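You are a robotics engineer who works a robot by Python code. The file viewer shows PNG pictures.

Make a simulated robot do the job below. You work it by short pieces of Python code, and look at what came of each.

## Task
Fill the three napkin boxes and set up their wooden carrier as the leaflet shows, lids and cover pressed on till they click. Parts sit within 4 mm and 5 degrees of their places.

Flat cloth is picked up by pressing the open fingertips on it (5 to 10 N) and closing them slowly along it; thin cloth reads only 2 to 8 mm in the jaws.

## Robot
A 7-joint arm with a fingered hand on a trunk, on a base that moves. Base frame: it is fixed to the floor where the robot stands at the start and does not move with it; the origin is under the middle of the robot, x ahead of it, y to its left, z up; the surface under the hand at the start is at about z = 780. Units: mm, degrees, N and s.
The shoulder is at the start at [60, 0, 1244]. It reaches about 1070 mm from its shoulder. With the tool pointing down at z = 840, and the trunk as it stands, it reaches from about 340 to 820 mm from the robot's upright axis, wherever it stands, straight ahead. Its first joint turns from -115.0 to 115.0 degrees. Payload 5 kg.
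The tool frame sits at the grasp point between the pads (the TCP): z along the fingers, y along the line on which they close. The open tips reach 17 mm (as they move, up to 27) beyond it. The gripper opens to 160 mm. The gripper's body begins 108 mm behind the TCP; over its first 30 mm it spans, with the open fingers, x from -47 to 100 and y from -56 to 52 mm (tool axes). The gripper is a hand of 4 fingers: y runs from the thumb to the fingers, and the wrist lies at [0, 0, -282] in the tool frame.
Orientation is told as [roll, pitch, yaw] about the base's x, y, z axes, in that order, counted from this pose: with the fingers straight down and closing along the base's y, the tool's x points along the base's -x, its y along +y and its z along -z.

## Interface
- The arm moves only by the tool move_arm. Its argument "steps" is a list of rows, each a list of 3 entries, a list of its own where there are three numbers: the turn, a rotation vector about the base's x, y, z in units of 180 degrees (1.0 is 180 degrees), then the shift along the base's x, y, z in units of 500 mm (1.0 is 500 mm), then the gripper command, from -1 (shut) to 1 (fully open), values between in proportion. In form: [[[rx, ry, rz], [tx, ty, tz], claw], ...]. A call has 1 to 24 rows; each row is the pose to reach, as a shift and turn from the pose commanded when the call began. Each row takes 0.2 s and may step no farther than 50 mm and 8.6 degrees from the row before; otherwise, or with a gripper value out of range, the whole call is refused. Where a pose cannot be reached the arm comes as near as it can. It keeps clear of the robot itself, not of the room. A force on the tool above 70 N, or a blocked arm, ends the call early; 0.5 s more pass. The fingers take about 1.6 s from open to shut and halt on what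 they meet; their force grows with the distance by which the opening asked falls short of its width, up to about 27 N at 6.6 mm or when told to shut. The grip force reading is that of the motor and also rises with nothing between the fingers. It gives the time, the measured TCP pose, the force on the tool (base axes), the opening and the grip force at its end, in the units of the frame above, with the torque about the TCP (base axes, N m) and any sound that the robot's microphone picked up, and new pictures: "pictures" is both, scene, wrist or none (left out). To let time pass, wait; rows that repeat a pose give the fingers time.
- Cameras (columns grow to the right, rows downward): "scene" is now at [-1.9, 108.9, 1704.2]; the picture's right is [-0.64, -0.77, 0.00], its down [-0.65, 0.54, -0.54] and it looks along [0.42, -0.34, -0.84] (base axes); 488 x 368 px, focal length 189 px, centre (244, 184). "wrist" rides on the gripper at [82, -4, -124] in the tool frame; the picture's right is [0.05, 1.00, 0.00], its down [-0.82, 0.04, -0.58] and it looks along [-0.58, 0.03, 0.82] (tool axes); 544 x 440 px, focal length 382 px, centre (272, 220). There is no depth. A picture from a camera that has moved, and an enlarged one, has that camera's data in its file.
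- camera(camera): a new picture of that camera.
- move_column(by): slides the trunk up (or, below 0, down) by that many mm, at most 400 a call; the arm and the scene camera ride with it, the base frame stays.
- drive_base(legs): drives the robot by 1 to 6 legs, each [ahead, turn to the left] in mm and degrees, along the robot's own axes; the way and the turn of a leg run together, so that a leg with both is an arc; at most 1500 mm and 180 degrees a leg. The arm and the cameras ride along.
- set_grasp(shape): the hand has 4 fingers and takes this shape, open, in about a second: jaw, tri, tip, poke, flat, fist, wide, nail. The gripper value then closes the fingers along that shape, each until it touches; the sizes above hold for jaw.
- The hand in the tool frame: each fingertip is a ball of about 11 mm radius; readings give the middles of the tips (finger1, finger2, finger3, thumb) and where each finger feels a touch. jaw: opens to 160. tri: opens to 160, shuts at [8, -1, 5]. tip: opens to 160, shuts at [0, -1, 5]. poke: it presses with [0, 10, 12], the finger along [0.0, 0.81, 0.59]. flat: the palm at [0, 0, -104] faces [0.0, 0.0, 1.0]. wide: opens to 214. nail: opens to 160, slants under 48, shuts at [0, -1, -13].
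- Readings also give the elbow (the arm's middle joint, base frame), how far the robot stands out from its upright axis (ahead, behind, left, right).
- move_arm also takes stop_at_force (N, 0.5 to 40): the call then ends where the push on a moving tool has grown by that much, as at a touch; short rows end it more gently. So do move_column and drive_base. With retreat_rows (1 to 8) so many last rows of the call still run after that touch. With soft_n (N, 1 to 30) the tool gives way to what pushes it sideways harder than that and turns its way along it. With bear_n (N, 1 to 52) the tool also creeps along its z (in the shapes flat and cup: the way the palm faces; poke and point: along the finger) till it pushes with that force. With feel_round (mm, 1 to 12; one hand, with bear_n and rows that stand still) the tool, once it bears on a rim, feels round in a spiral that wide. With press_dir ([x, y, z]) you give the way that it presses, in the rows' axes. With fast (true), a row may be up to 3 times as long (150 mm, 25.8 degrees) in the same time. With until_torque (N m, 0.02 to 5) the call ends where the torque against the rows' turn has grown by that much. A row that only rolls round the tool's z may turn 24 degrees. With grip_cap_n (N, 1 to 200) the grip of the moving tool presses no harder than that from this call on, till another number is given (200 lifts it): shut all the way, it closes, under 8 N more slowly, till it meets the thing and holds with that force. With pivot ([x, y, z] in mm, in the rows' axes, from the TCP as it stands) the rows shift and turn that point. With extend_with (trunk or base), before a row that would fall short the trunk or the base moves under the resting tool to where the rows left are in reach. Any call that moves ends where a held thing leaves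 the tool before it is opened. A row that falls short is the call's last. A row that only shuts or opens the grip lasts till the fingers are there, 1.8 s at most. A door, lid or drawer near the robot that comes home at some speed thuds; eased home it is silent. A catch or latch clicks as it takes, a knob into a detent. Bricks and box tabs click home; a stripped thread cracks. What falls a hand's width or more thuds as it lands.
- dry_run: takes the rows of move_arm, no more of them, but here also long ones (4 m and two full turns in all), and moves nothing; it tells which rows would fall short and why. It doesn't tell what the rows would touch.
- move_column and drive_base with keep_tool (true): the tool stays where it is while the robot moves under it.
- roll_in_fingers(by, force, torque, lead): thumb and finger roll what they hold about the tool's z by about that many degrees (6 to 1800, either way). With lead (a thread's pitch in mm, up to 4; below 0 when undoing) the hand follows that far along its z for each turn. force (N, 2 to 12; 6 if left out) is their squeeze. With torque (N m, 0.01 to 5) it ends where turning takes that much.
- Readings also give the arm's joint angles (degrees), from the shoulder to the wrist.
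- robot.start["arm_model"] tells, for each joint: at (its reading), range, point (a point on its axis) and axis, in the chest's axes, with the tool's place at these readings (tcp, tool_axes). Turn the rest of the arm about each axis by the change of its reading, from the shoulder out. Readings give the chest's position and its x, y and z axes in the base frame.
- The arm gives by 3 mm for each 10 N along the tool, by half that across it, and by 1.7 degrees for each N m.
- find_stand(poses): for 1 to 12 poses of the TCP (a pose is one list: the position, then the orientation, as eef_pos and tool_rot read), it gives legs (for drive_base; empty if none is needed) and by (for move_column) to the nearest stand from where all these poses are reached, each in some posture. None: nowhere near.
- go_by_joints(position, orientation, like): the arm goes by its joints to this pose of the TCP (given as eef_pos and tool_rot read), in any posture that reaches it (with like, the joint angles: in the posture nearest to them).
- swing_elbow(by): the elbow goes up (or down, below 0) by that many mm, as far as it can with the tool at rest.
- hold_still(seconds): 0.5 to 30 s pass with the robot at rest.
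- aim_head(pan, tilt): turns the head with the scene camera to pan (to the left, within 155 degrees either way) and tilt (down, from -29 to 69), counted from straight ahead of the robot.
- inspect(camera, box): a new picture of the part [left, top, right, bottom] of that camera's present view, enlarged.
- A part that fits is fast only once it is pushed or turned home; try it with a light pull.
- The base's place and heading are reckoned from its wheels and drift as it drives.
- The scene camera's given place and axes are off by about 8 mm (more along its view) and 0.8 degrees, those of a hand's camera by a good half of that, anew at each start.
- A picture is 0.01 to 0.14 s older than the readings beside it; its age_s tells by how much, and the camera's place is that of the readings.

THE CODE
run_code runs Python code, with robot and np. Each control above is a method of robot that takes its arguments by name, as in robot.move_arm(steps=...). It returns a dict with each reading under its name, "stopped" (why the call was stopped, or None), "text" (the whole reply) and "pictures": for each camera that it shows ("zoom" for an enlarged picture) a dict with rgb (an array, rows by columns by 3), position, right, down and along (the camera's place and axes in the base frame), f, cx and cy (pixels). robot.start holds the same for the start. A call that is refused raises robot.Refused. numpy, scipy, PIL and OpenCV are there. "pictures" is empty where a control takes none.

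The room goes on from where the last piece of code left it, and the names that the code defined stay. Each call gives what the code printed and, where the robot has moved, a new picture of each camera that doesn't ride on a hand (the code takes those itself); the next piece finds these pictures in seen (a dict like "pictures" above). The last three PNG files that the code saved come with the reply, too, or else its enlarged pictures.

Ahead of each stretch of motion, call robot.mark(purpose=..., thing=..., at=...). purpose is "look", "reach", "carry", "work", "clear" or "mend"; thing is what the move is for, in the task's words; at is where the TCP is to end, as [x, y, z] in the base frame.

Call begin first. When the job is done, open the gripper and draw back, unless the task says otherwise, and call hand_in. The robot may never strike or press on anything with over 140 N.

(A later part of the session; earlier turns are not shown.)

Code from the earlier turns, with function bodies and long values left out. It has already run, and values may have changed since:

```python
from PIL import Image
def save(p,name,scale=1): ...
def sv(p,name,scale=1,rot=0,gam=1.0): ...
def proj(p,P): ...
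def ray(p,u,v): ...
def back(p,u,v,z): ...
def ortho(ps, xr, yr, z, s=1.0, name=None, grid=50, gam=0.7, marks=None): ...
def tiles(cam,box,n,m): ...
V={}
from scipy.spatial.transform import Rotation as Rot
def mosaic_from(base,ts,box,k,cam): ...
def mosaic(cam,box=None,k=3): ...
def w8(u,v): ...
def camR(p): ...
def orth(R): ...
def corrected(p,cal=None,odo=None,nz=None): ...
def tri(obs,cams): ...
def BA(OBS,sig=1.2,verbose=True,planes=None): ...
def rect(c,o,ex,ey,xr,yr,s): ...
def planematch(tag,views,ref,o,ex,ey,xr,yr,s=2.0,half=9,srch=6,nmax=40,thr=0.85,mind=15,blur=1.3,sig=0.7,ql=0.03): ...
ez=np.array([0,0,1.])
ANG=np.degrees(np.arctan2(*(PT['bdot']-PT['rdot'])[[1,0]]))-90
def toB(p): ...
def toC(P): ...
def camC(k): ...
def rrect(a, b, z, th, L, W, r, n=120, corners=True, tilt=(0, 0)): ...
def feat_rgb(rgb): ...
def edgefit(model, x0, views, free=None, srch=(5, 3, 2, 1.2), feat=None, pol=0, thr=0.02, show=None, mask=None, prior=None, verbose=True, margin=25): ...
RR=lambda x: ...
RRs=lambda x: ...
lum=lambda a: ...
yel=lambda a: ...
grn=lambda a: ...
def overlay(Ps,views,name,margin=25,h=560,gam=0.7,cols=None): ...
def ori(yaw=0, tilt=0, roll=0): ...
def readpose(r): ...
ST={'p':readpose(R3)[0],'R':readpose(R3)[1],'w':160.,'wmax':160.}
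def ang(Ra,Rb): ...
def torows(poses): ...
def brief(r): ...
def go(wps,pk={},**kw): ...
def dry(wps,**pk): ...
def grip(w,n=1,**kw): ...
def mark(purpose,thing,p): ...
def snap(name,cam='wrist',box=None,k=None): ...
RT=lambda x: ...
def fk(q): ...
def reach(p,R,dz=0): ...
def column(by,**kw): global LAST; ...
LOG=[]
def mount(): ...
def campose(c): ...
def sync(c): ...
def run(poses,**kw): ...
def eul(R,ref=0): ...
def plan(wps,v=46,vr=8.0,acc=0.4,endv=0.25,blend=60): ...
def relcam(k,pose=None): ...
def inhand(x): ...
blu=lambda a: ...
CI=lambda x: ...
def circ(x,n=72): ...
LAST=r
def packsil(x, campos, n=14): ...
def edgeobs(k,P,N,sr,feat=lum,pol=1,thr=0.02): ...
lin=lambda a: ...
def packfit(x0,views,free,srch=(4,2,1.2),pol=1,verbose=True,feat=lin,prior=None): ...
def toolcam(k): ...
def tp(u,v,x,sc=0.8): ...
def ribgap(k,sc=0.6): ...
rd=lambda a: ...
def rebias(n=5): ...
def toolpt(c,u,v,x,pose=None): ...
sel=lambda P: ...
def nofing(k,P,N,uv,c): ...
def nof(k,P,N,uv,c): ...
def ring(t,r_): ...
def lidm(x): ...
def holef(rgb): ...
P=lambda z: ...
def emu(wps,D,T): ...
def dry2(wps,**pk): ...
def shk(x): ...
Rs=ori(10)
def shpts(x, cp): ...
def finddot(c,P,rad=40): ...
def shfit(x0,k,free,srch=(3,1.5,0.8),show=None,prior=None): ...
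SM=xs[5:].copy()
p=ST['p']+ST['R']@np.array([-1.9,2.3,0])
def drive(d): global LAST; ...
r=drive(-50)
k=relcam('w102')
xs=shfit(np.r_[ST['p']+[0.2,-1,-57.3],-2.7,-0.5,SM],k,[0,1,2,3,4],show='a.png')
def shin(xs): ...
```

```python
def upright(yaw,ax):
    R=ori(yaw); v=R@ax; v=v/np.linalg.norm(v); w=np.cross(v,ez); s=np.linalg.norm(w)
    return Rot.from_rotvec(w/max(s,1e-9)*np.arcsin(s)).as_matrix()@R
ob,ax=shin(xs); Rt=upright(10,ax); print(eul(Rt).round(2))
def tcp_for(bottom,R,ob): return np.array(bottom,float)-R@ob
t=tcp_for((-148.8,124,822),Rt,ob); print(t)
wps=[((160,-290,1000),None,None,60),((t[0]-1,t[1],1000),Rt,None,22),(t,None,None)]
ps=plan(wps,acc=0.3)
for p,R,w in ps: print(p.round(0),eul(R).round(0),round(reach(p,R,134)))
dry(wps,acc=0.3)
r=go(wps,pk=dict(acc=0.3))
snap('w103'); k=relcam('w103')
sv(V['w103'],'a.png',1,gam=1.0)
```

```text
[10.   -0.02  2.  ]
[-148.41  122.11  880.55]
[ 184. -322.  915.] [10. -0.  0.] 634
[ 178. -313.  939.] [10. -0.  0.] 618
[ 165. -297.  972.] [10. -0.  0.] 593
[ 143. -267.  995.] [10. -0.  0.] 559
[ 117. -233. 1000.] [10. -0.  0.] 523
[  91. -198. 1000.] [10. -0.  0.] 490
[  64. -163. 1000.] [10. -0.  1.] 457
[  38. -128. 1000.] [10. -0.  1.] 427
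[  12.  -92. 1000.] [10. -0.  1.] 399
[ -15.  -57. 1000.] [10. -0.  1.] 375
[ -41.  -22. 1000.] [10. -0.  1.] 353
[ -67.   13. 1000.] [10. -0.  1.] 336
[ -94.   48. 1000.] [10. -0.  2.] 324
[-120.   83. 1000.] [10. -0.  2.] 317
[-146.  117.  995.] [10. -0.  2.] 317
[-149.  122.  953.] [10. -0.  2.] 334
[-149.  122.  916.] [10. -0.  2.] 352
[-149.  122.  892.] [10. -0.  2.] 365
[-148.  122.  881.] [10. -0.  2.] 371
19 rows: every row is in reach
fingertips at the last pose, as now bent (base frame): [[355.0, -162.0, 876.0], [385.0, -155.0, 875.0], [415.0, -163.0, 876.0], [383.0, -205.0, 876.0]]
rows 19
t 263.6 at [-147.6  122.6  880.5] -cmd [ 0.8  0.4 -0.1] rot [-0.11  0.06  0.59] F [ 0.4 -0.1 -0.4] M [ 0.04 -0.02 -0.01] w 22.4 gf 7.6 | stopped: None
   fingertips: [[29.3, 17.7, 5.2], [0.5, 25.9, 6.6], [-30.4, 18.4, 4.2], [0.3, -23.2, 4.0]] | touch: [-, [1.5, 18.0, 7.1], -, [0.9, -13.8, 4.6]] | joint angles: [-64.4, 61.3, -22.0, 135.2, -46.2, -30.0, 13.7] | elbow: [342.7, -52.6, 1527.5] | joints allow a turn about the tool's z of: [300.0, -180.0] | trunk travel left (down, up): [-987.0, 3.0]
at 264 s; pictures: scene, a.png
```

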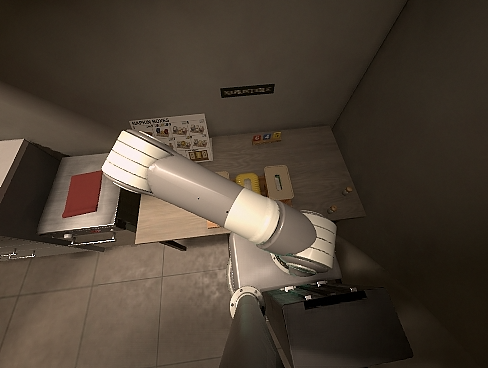

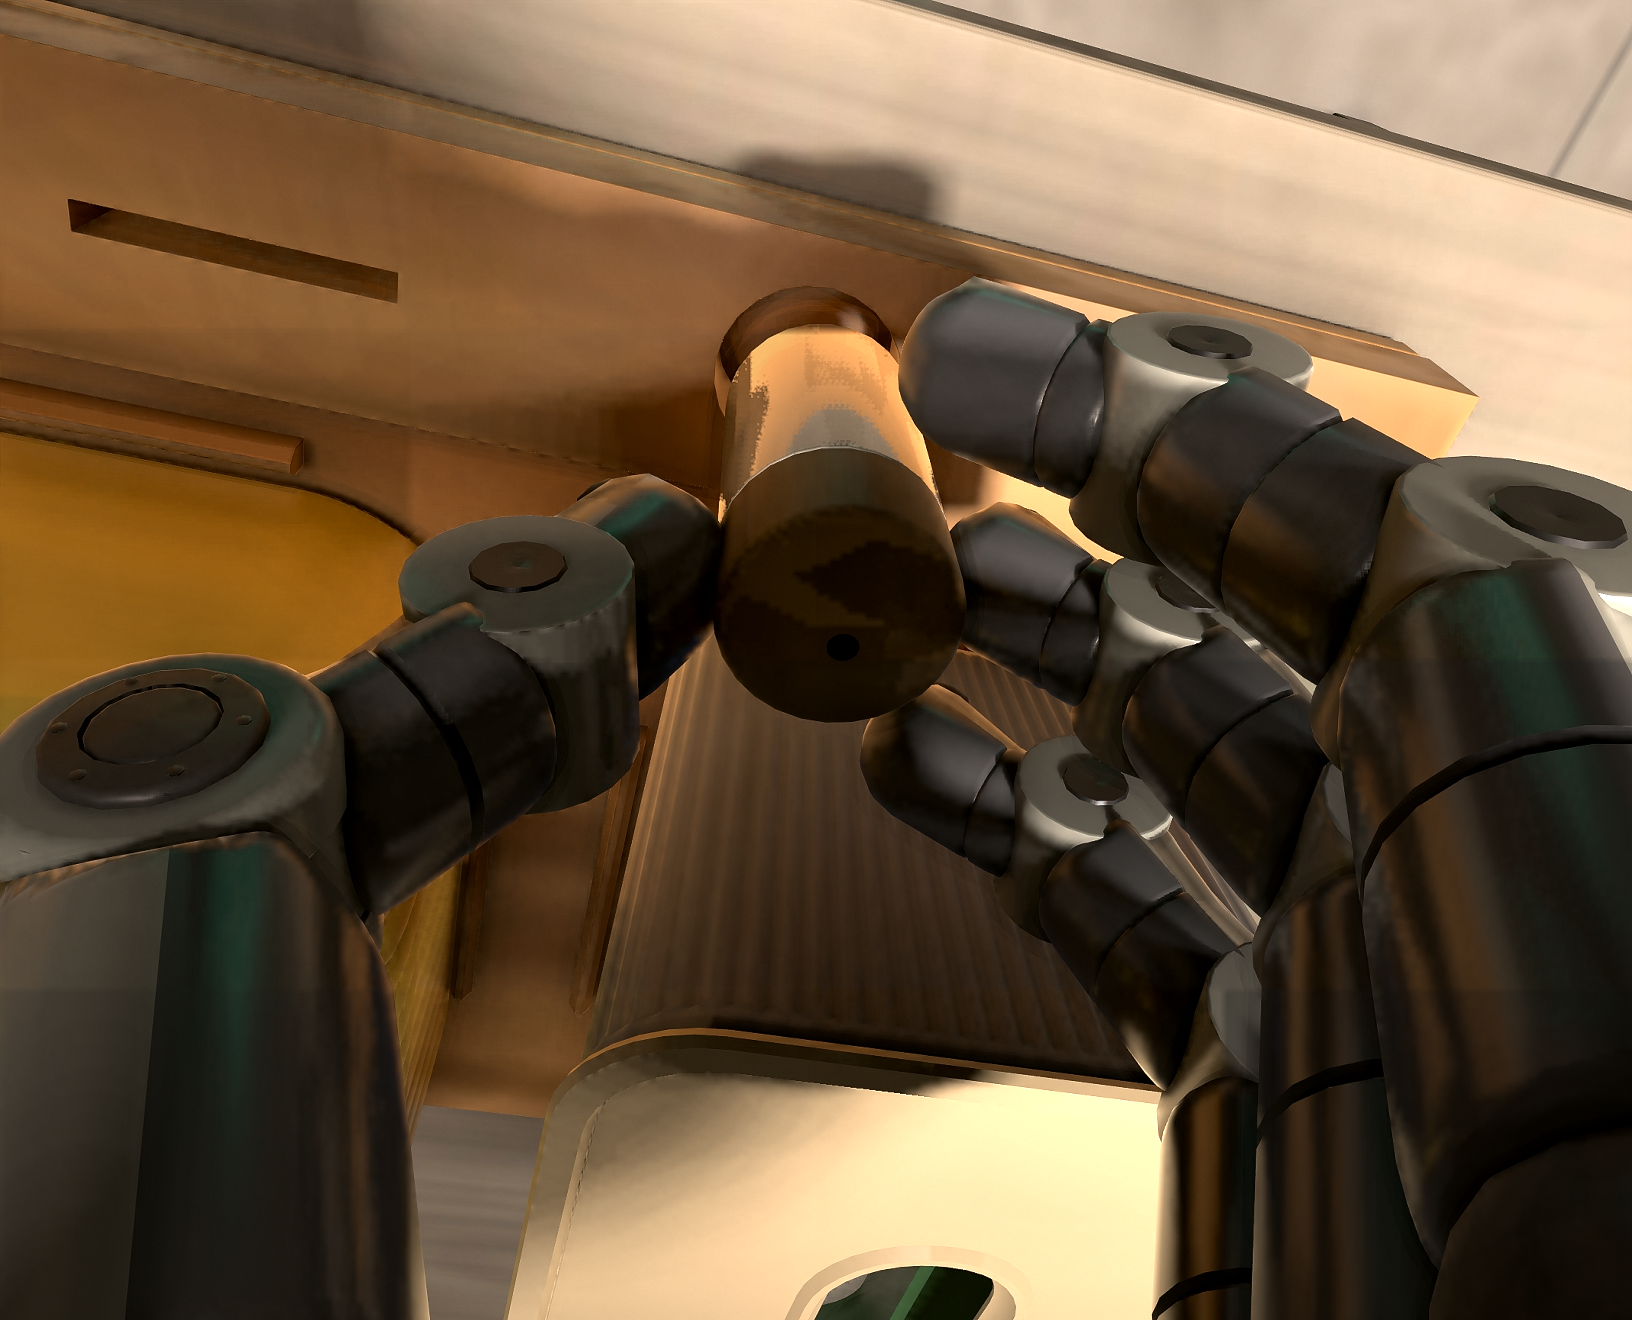

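```python
xs=shfit(np.r_[-148.8,124,822,0,0,SM],k,[0,1,2,3,4],srch=(1.5,0.8))
c=camC(k)
for z in (802,804,806):
    q=np.array([back(c,u,v,z) for u,v in [(67,198),(71,231),(398,272),(397,303),(1478,397)]]); print(z,q[:,:2].round(1).tolist())
ortho(c,(-190,-110),(-10,150),804,11,'a.png',grid=5,gam=0.8);
ortho(camC('s102'),(-190,-110),(-70,260),804,5,'b.png',grid=10,gam=1.0);
```

```text
[-148.61  124.06  822.23   -0.07   -0.12   16.4    47.73   71.19] 64 med 0.22
802 [[-151.3, -6.9], [-145.8, -6.9], [-150.8, 47.5], [-145.2, 47.5], [-172.0, 252.4]]
804 [[-152.0, -5.9], [-146.5, -5.9], [-151.5, 48.0], [-145.9, 47.9], [-172.5, 250.9]]
806 [[-152.8, -4.9], [-147.3, -4.9], [-152.3, 48.5], [-146.7, 48.4], [-173.0, 249.5]]
at 264 s; pictures: a.png, b.png
```

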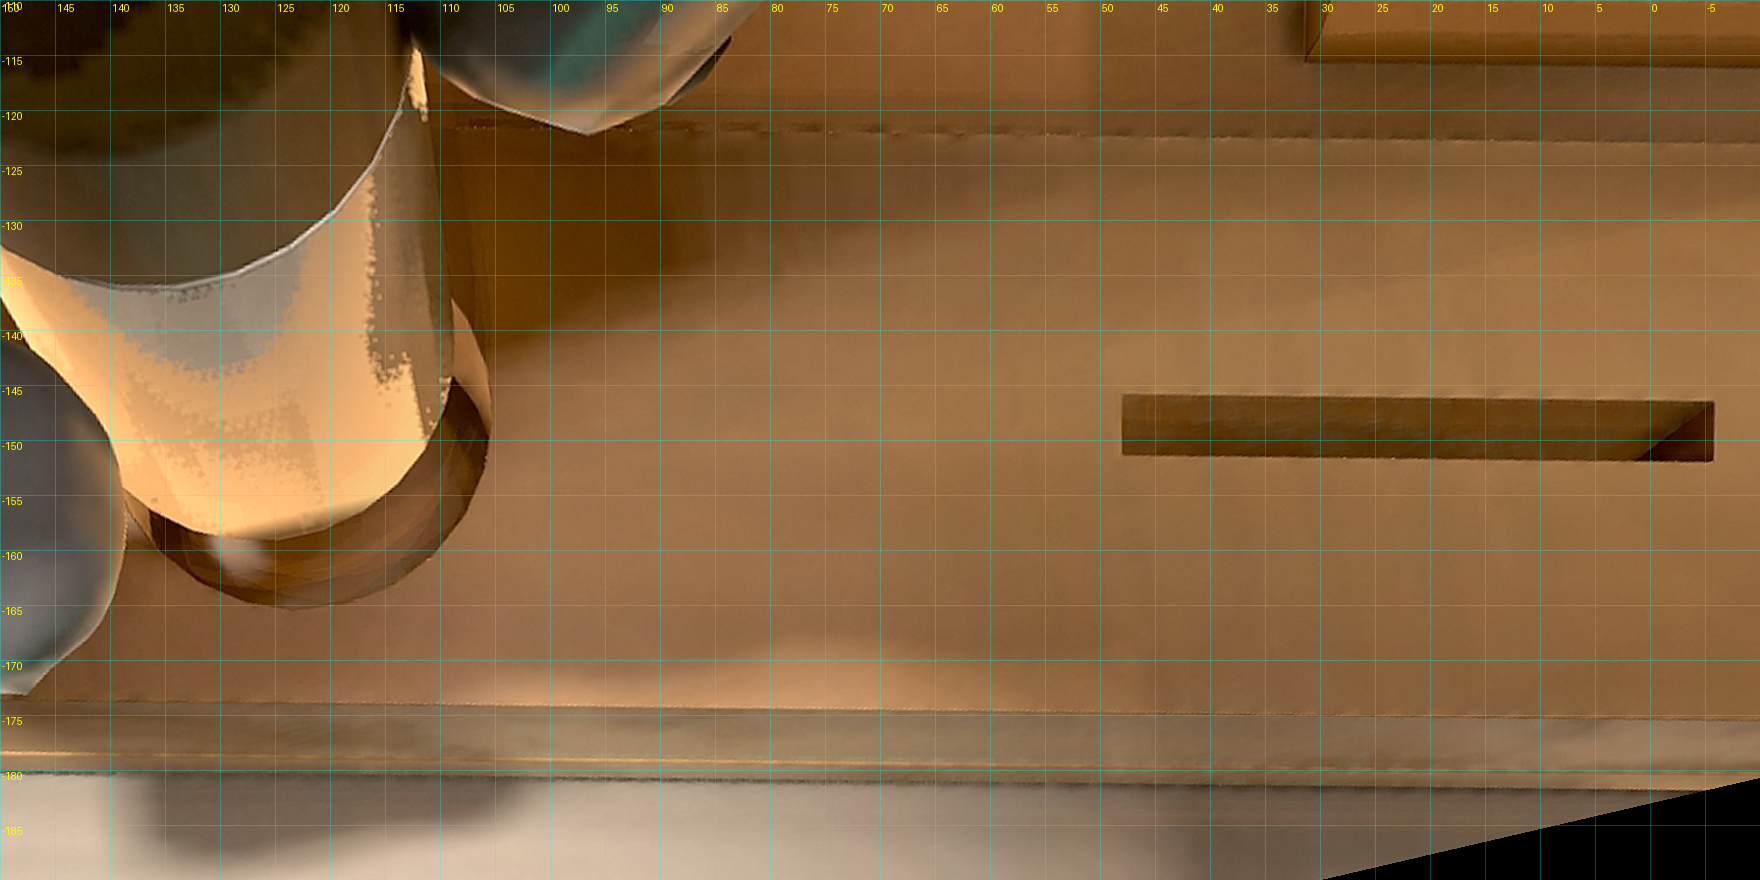

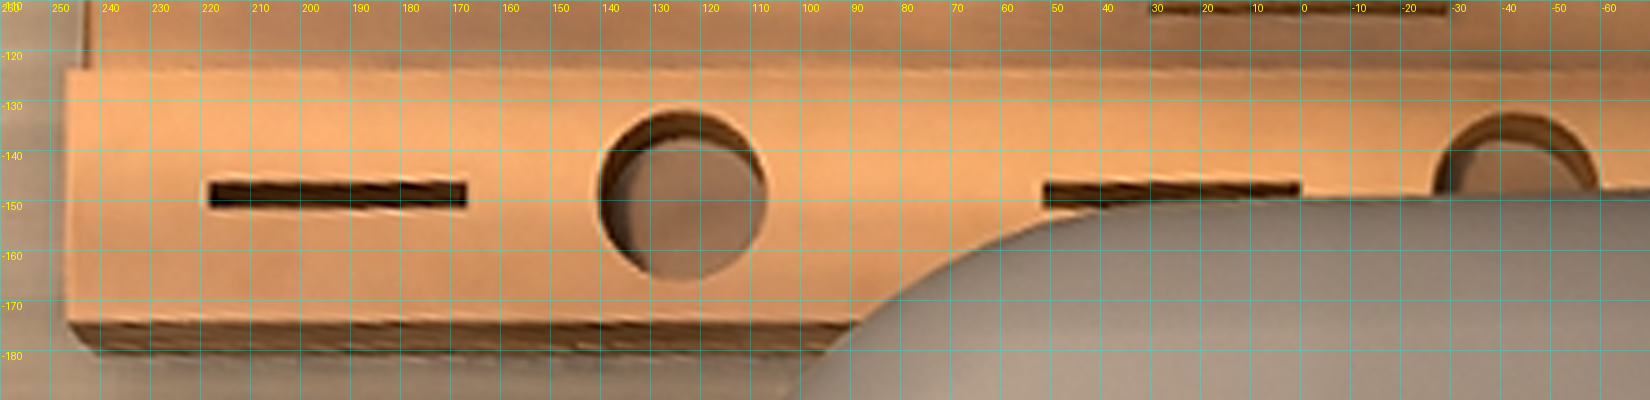

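```python
cs=camC('s102'); print(c['position'].round(1),cs['position'].round(1))
def uvof(cc,P): return proj(cc,np.array(P,float))
from scipy.optimize import brentq
sA=uvof(cs,(-149,0.25,804)); sB=uvof(cs,(-174,246.6,804))
f=lambda z:(back(c,1478,397,z)[1]-back(c,69,215,z)[1])-(back(cs,*sB,z)[1]-back(cs,*sA,z)[1])
ZR=brentq(f,800,830); print('rail top',ZR)
near=lambda k,P,N,uv,c:(N@np.array([-0.97,-0.25,0])>-0.1)&(uv[:,0]<885)
xh=edgefit(circ,[-152,122.3,ZR,16.7],[k],[0,1],feat=None,srch=(1.5,0.8,0.5),thr=0.006,mask=near,show='a.png',margin=60)
xh2=edgefit(circ,xh,[k],[0,1,3],feat=None,srch=(0.8,0.5),thr=0.006,mask=near)
xsl=edgefit(RRs,[-152.9,25.5,ZR,90.6,51.1,5.2,0.3],[k],[0,1,3,4,5],feat=lum,pol=-1,srch=(1.5,0.8),thr=0.004)
xh3=edgefit(circ,[-152,123,ZR,16.7],['s102'],[0,1,3],feat=lum,pol=-1,srch=(2,1.5))
```

```text
[-226.1   97.8 1010.4] [-428.4   64.8 1838. ]
rail top 814.4264931289988
[-151.72  121.66  814.43   16.7 ] {'w103c': (29, 0.22)}
[-151.82  121.58  814.43   16.59] {'w103c': (30, 0.25)}
[-152.84   24.96  814.43   89.32   51.12    5.26    0.3 ] {'w103c': (90, 0.04)}
[-152.08  122.84  814.43   16.65] {'s102': (72, 0.02)}
at 264 s; pictures: a.png
```

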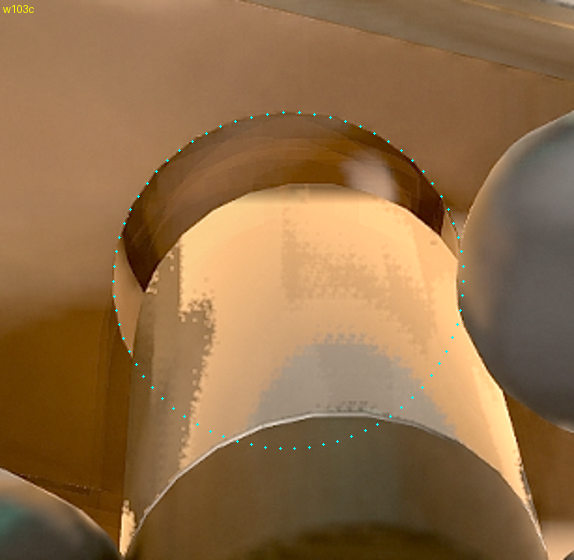

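```python
d=np.array([xh[0]-xs[0],xh[1]-xs[1],0]); p=ST['p']+d; Rt=ST['R']
P=lambda dz:(p+[0,0,dz],Rt,16)
r=run([P(-2),P(-4.5),P(-6.5),P(-8.5),P(-10.5),P(-13),P(-17)],stop_at_force=1.5)
snap('w104'); k=relcam('w104')
xs=shfit(np.r_[ST['p']+Rt@ob,0,0,SM],k,[0,1,2,3,4],srch=(1.5,0.8))
r_=robot.inspect(camera='wrist',box=[215,80,335,200]); sv(r_['pictures']['zoom'],'a.png',2)
```

```text
t 265.4 at [-152.6  120.2  869.9] -cmd [-1.1  0.5 -0. ] rot [-0.11  0.06  0.59] F [ 0.4 -0.1 -0.1] M [-0.    0.02  0.01] w 20.7 gf 7.9 | stopped: stopped in row 7: the force on the tool changed by as much as was asked; the commanded pose now lies on the row's line, as far along as the tool got
   fingertips: [[29.3, 17.7, 5.2], [0.2, 25.3, 6.4], [-30.4, 18.4, 4.2], [0.1, -24.8, 5.6]] | touch: [-, [1.5, 18.0, 6.6], -, [1.0, -15.2, 6.0]] | joint angles: [-65.7, 63.8, -22.6, 134.7, -43.6, -32.4, 13.7] | elbow: [340.2, -44.6, 1516.6] | joints allow a turn about the tool's z of: [300.0, -170.0] | trunk travel left (down, up): [-987.0, 3.0] | stopped in row 7: the force on the tool changed by as much as was asked; the commanded pose now lies on the row's line, as far along as the tool got
[-152.07  121.26  812.45    0.7     0.01   16.4    47.73   71.19] 66 med 0.4
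at 265 s; pictures: scene, a.png
```

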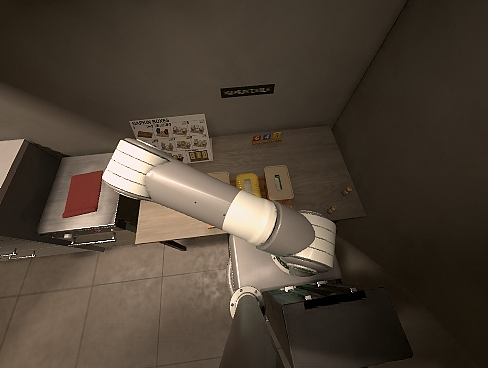

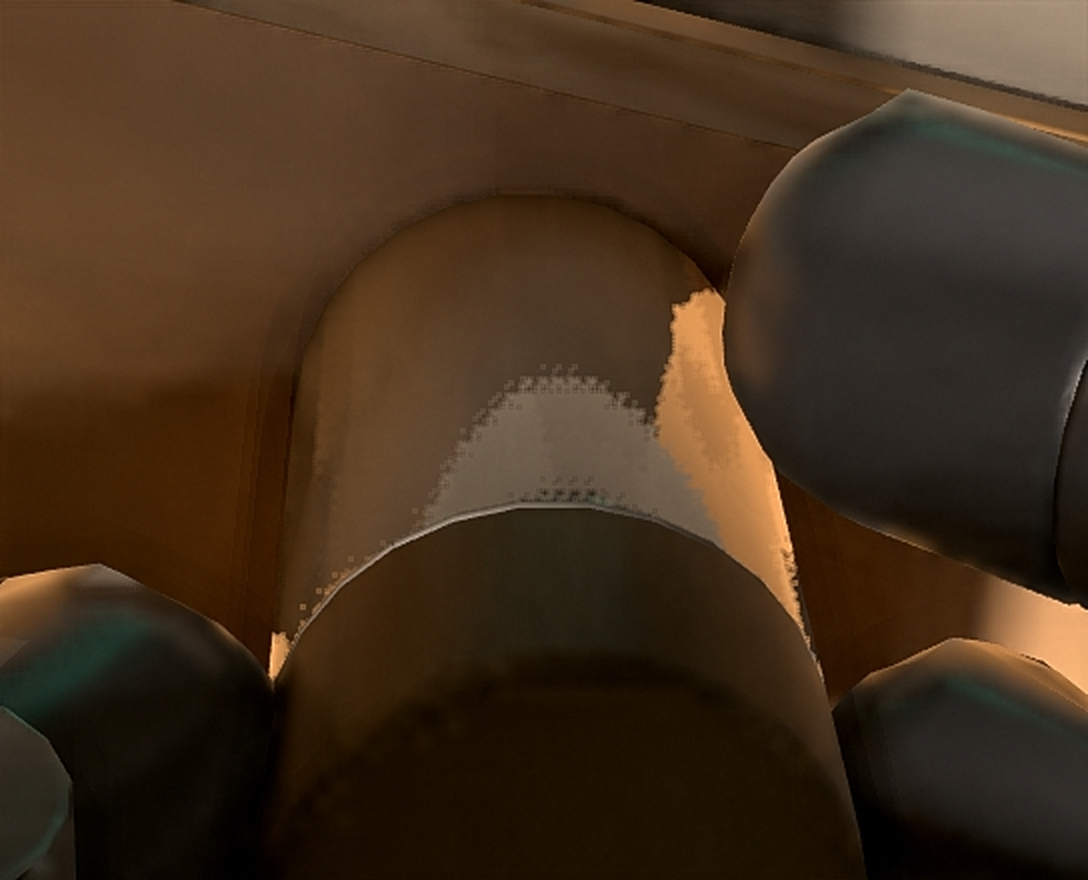

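```python
p=ST['p']+[1.05,0.55,0]
P=lambda dz:(p+[0,0,dz],Rt,16)
r=run([(ST['p']+[0.3,0.1,1.5],Rt,16),P(1.5),P(0),P(-1.5),P(-3.5),P(-7)],stop_at_force=1.5)
snap('w105'); k=relcam('w105')
xs=shfit(np.r_[ST['p']+Rt@ob,0,0,SM],k,[0,1,2,3,4],srch=(1.5,0.8))
r_=robot.inspect(camera='wrist',box=[215,80,335,200]); sv(r_['pictures']['zoom'],'a.png',2)
```

```text
t 267.0 at [-152.3  120.8  869.4] -cmd [-0.7  1.1 -0.5] rot [-0.11  0.06  0.59] F [-0.5 -0.2  1.1] M [-0.01  0.02  0.02] w 20.6 gf 8.1 | stopped: stopped in row 5: the force on the tool changed by as much as was asked; the commanded pose now lies on the row's line, as far along as the tool got
   fingertips: [[29.3, 17.7, 5.2], [0.2, 25.3, 6.4], [-30.4, 18.4, 4.2], [0.1, -24.8, 5.6]] | touch: [-, [1.1, 17.0, 7.0], -, [0.4, -15.2, 5.7]] | joint angles: [-65.6, 63.9, -22.5, 134.6, -43.7, -32.2, 13.7] | elbow: [342.6, -45.4, 1516.4] | joints allow a turn about the tool's z of: [300.0, -170.0] | trunk travel left (down, up): [-987.0, 3.0] | stopped in row 5: the force on the tool changed by as much as was asked; the commanded pose now lies on the row's line, as far along as the tool got
[-152.4   121.12  813.21    0.59    0.21   16.4    47.73   71.19] 65 med 0.32
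at 267 s; pictures: scene, a.png
```

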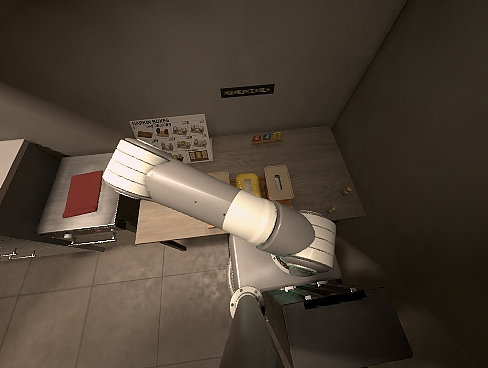

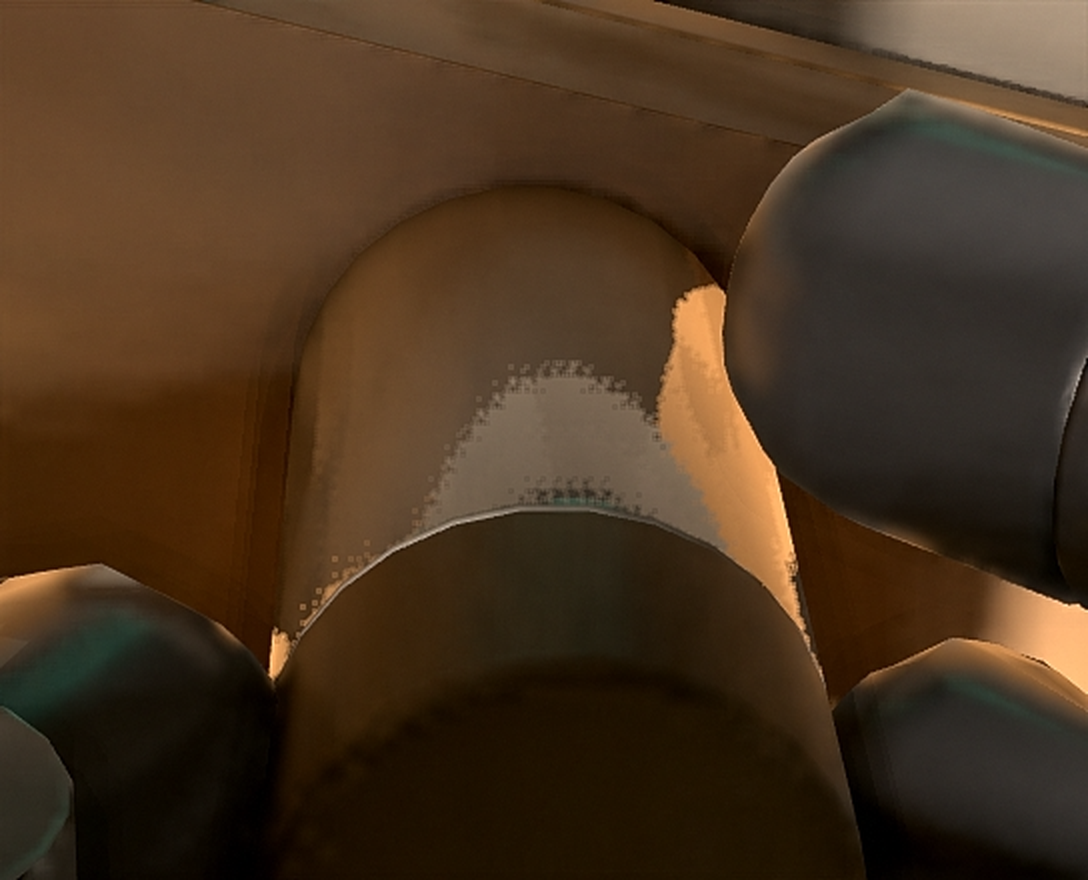

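```python
ST['p']=p+[0,0,-0.5]
def enh(a,lo=1,hi=99,g=0.8):
    a=a.astype(float); l,h=np.percentile(a,lo),np.percentile(a,hi); return (np.clip((a-l)/(h-l),0,1)**g*255).astype(np.uint8)
zs=[robot.inspect(camera='wrist',box=[232,92,312,157])['pictures']['zoom'] for i in range(6)]
a=np.mean([z['rgb'] for z in zs],0)
Image.fromarray(enh(a,0.5,85)).resize((1632,1320),Image.BICUBIC).save('a.png')
k=relcam('w105',(ST['p'],Rt))
ims=[enh(ortho(camC(kk),(-185,-135),(15,150),812.5,12),0.5,90) for kk in ('w103c',k)]
Image.fromarray(np.concatenate(ims,0)).save('b.png')
```

```text
at 267 s; pictures: a.png, b.png
```

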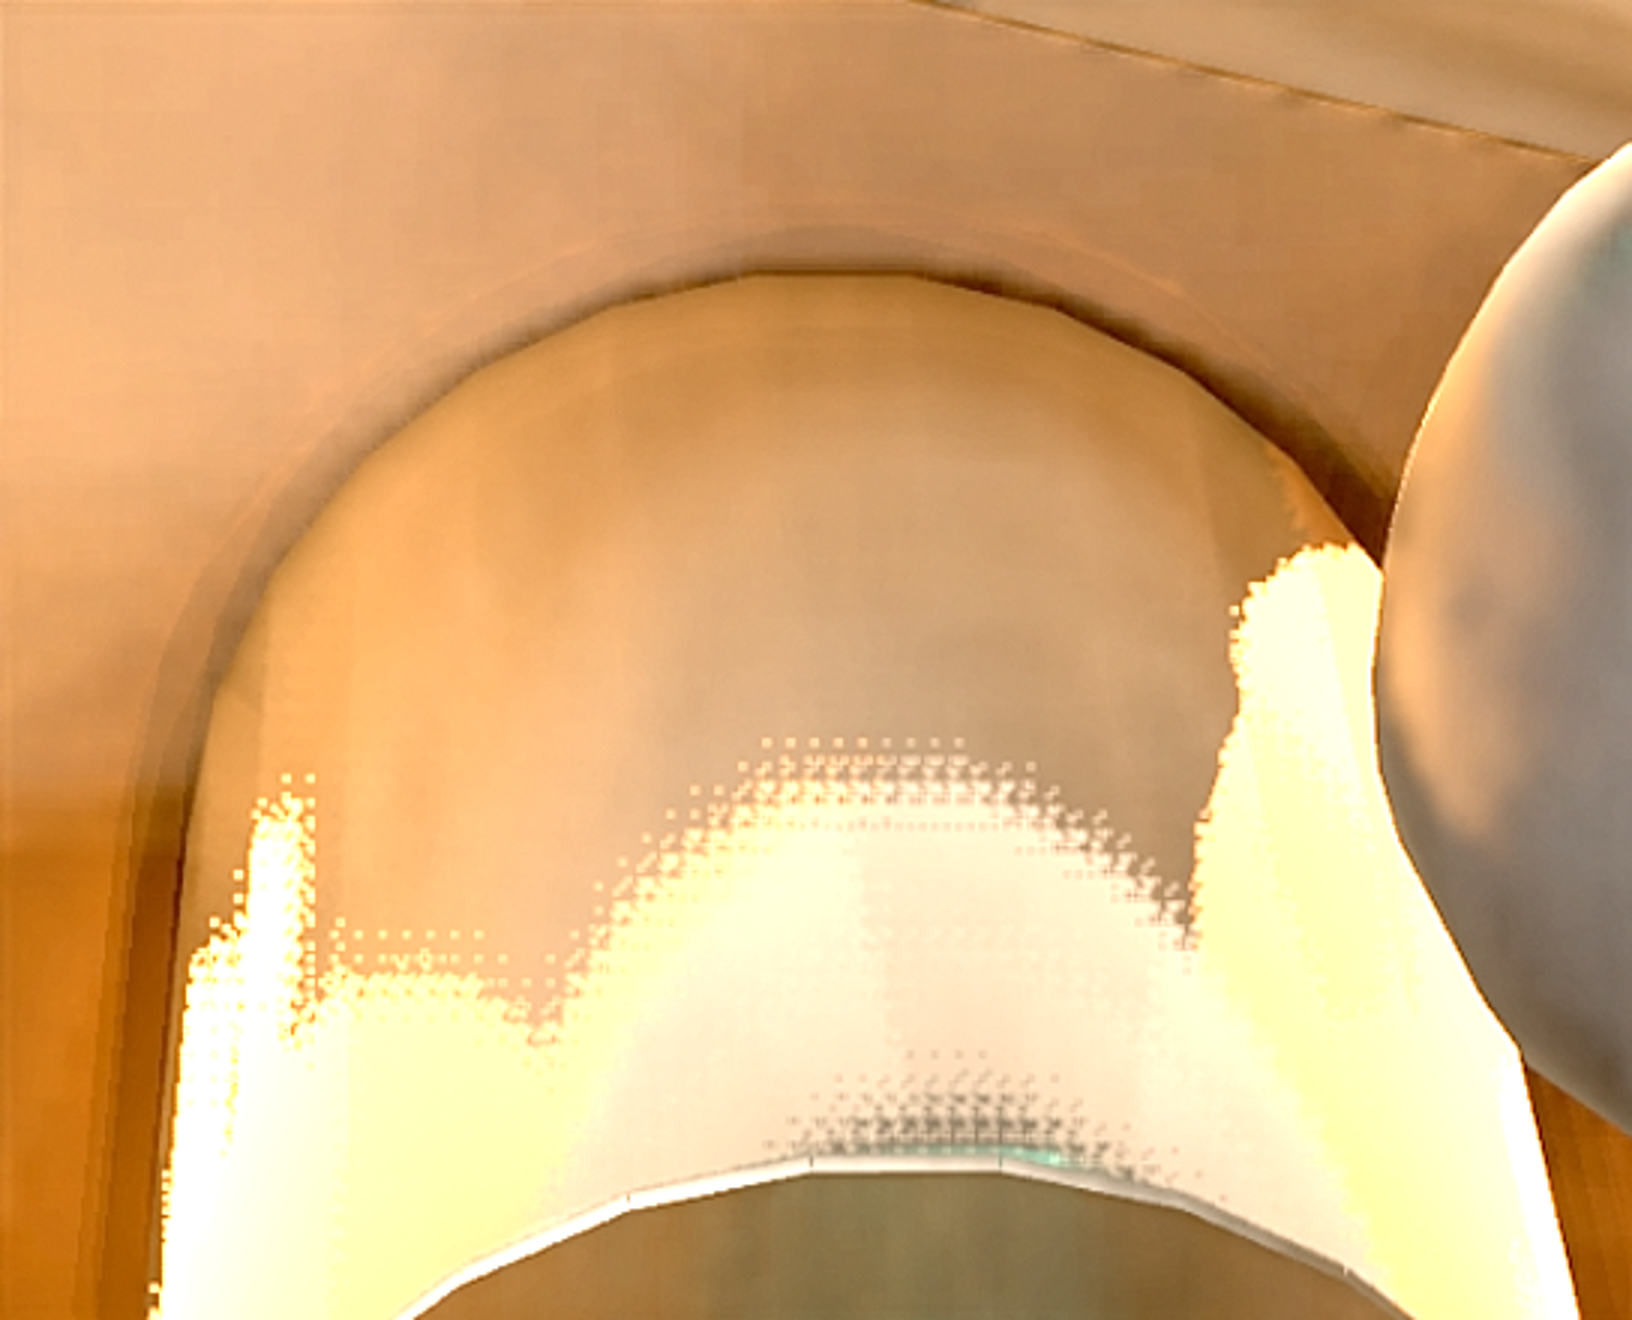

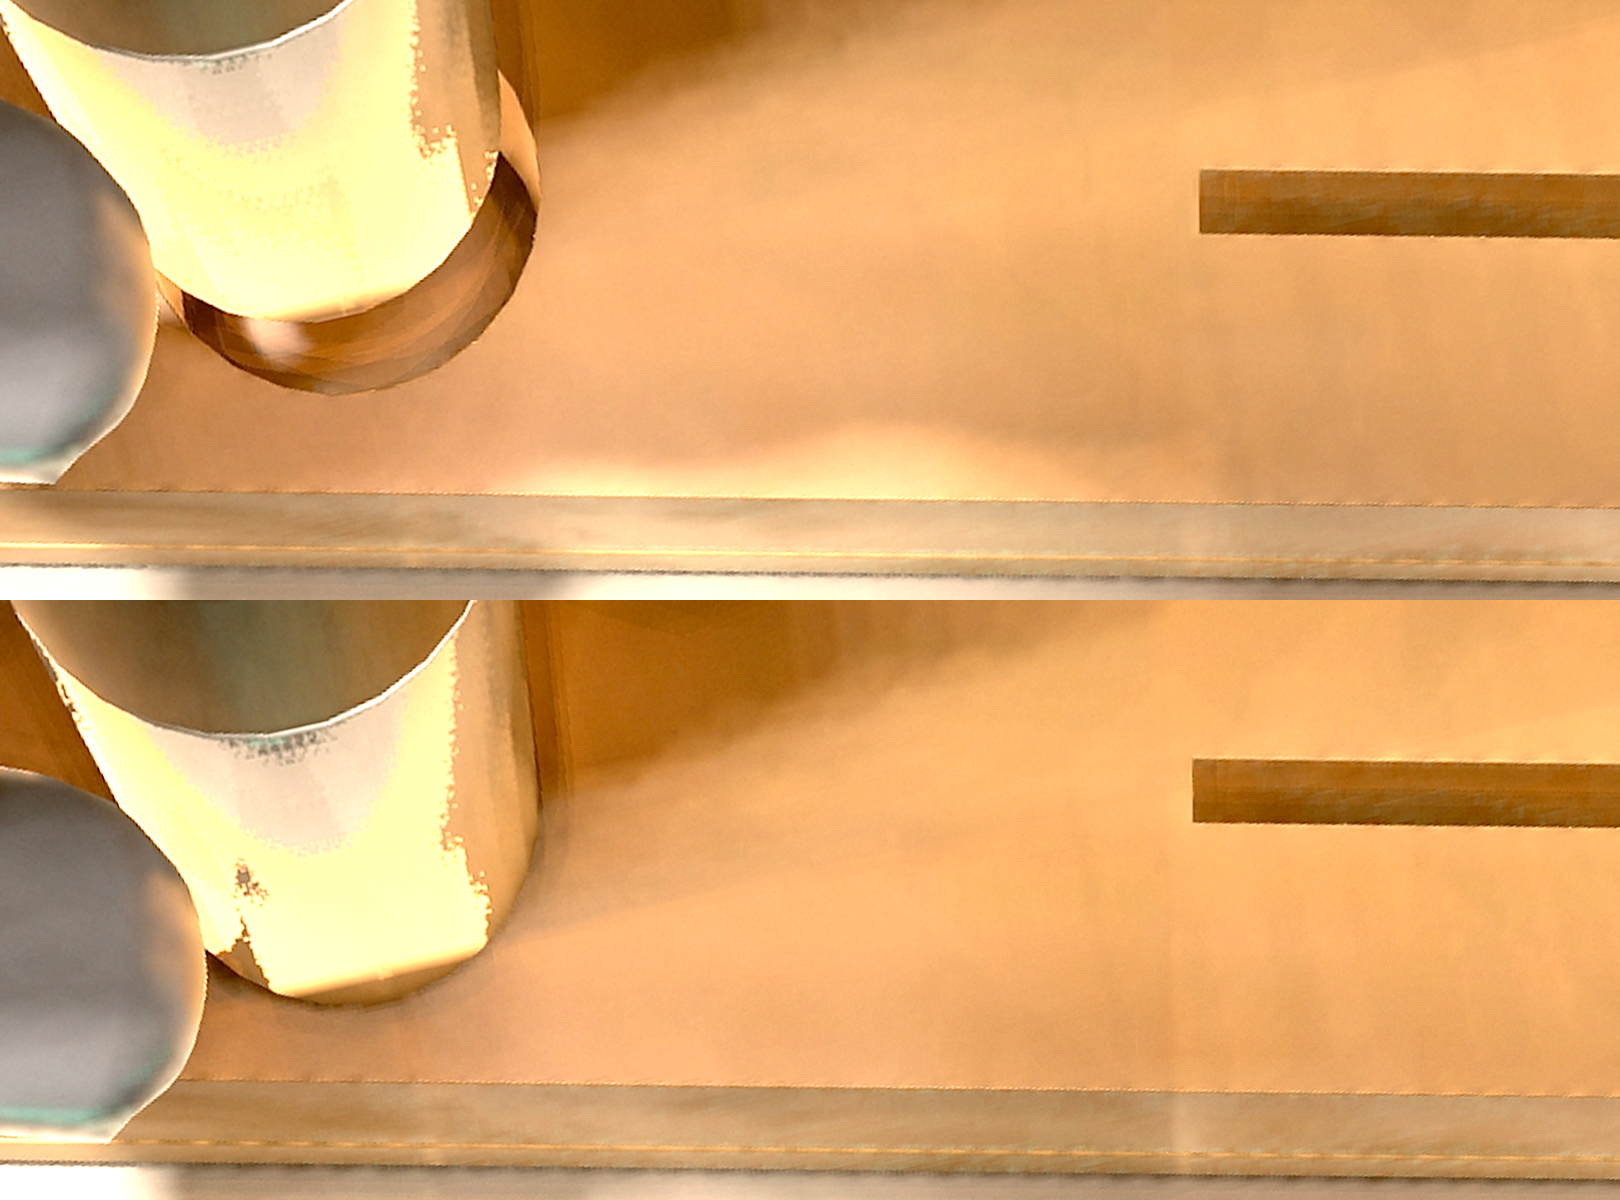

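```python
p0=ST['p'].copy()
r=run([(p0+[0.2,0.1,2.5],Rt,16),(p0+[2.0,0.9,2.5],Rt,16),(p0+[2.0,0.9,2.5],Rt,16)])
snap('w106'); k=relcam('w106')
xs=shfit(np.r_[ST['p']+Rt@ob,0,0,SM],k,[0,1,2,3,4],srch=(1.5,0.8))
s0=edgefit(RRs,[-152.1,24.2,812.5,89.3,51.6,5.3,0.3],['w103c'],[0,1,3,4,5],feat=lum,pol=-1,srch=(1.5,0.8),thr=0.004)
h0=edgefit(circ,[-151,121.9,812.5,16.85],['w103c'],[0,1],feat=None,srch=(1.0,0.5),thr=0.006,mask=near)
s1=edgefit(RRs,s0,[k],[0,1,3],feat=lum,pol=-1,srch=(2,0.8),thr=0.004)
Rz=lambda d:Rot.from_euler('z',d,degrees=True).as_matrix()
h1=s1[:3]+Rz(s1[3]-s0[3])@(h0[:3]-s0[:3]); print('hole',h1,'shaker-hole',xs[:3]-h1)
ims=[enh(ortho(camC(kk),(-185,-135),(15,150),812.5,12),0.5,90) for kk in ('w103c',k)]
Image.fromarray(np.concatenate(ims,0)).save('b.png')
```

```text
t 267.6 at [-150.   123.   873.8] -cmd [-1.5  1.8  1.9] rot [-0.11  0.06  0.59] F [ 0.1  0.4 -0.8] M [ 0.02 -0.01  0.  ] w 20.5 gf 7.7 | stopped: None
   fingertips: [[29.3, 17.7, 5.2], [0.2, 25.3, 6.4], [-30.4, 18.4, 4.2], [0.1, -24.8, 5.6]] | touch: [-, [0.6, 17.3, 7.0], -, [1.1, -14.9, 5.9]] | joint angles: [-65.2, 63.2, -22.5, 134.5, -44.7, -31.6, 14.0] | elbow: [343.1, -48.1, 1518.8] | joints allow a turn about the tool's z of: [300.0, -170.0] | trunk travel left (down, up): [-987.0, 3.0]
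[-149.35  122.61  813.42    0.41    0.8    16.4    47.73   71.19] 64 med 0.26
[-152.11   24.25  812.5    89.32   51.63    5.31    0.3 ] {'w103c': (90, 0.01)}
[-151.    121.88  812.5    16.85] {'w103c': (29, 0.22)}
[-151.47   24.77  812.5    89.28   51.63    5.31    0.3 ] {'w106c': (90, 0.02)}
hole [-150.28  122.4   812.5 ] shaker-hole [0.94 0.21 0.92]
at 268 s; pictures: scene, b.png
```

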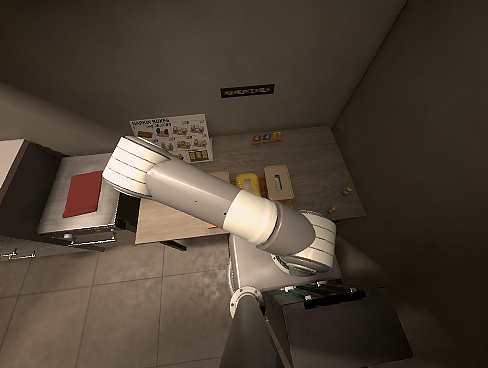

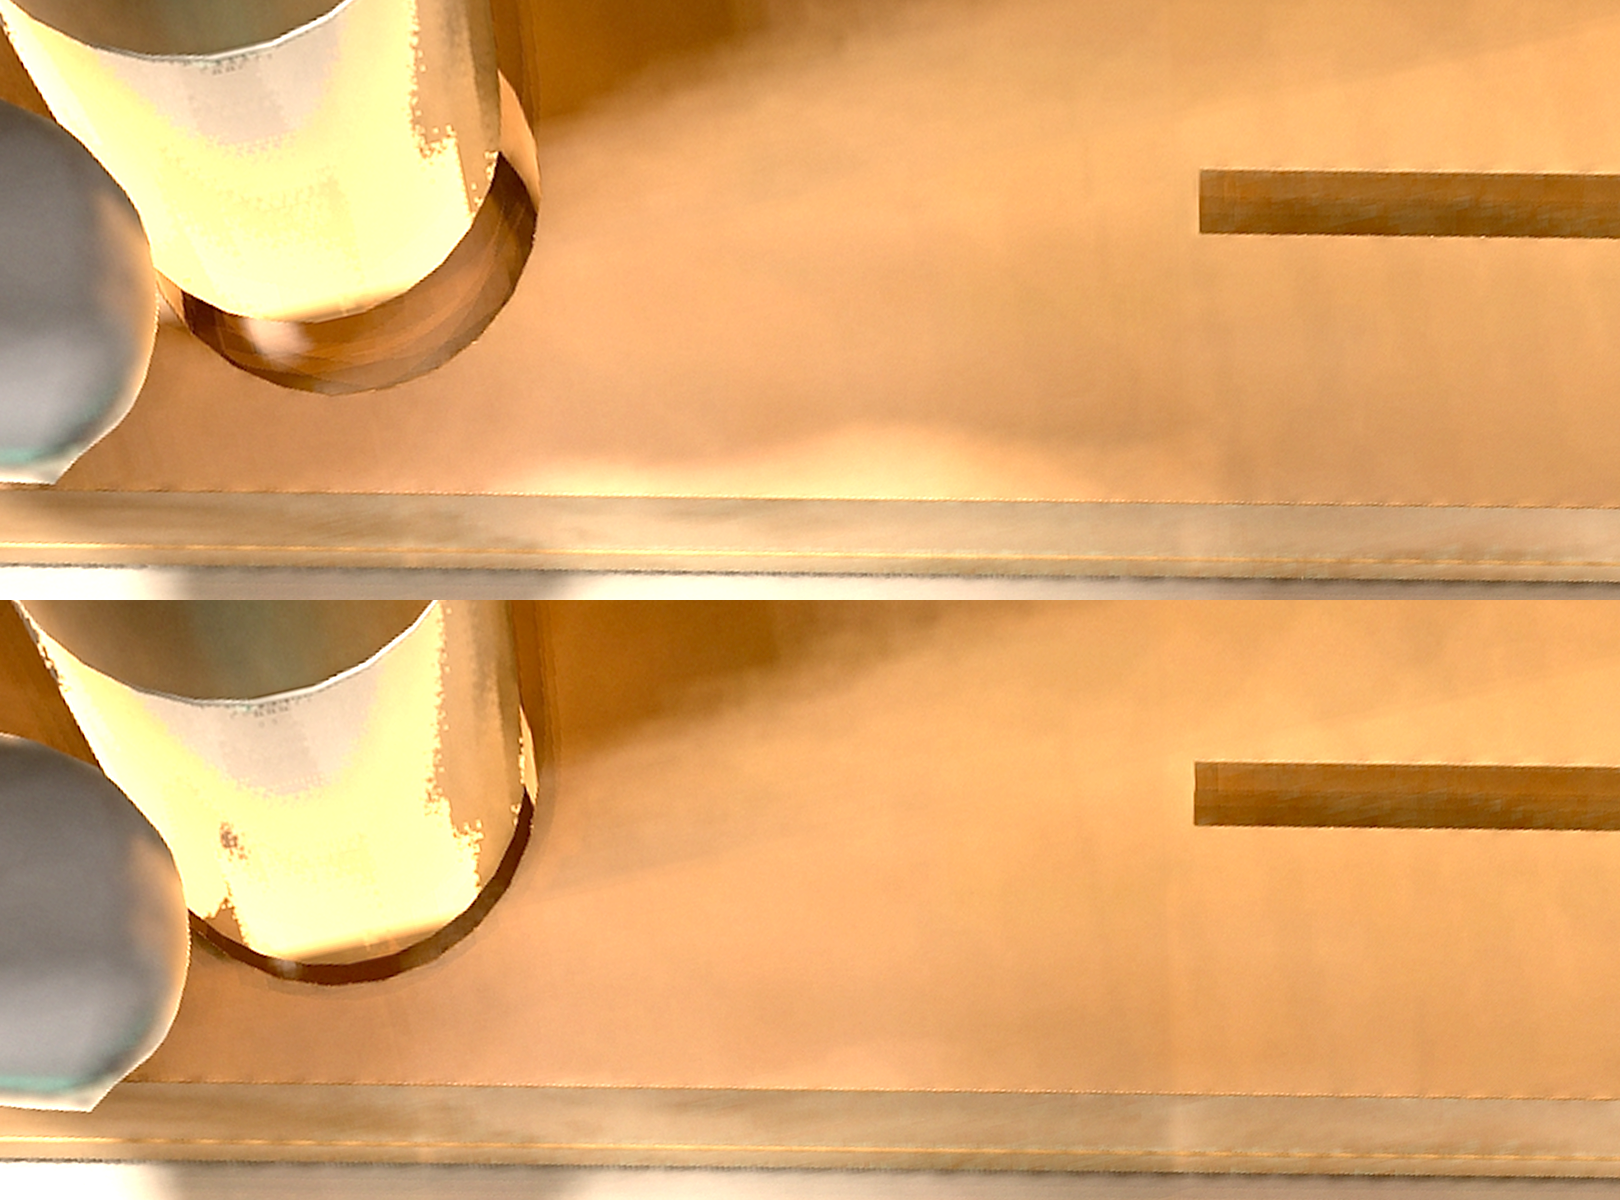

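```python
p=ST['p']+[-0.2,-0.25,0]
P=lambda dz:(p+[0,0,dz],Rt,16)
r=run([P(-1.5),P(-3),P(-5),P(-9),P(-14),P(-19),P(-24),P(-29),P(-34),P(-37)],stop_at_force=2.5)
snap('w107'); k=relcam('w107')
sv(V['w107'],'a.png',0.7)
```

```text
t 269.8 at [-150.6  122.5  850.2] -cmd [0. 0. 0.] rot [-0.11  0.06  0.59] F [ 0.3 -0.4 -0.1] M [-0.01 -0.01 -0.01] w 20.5 gf 8.1 | stopped: stopped in row 9: the force on the tool changed by as much as was asked; the commanded pose now lies on the row's line, as far along as the tool got
   fingertips: [[29.3, 17.7, 5.2], [0.2, 25.3, 6.4], [-30.4, 18.4, 4.2], [0.1, -24.8, 5.6]] | touch: [-, [1.2, 16.7, 6.7], -, [1.1, -15.1, 5.7]] | joint angles: [-65.0, 67.1, -21.7, 132.3, -41.3, -32.9, 12.5] | elbow: [346.3, -44.0, 1495.3] | joints allow a turn about the tool's z of: [310.0, -160.0] | trunk travel left (down, up): [-987.0, 3.0] | stopped in row 9: the force on the tool changed by as much as was asked; the commanded pose now lies on the row's line, as far along as the tool got
at 270 s; pictures: scene, a.png
```

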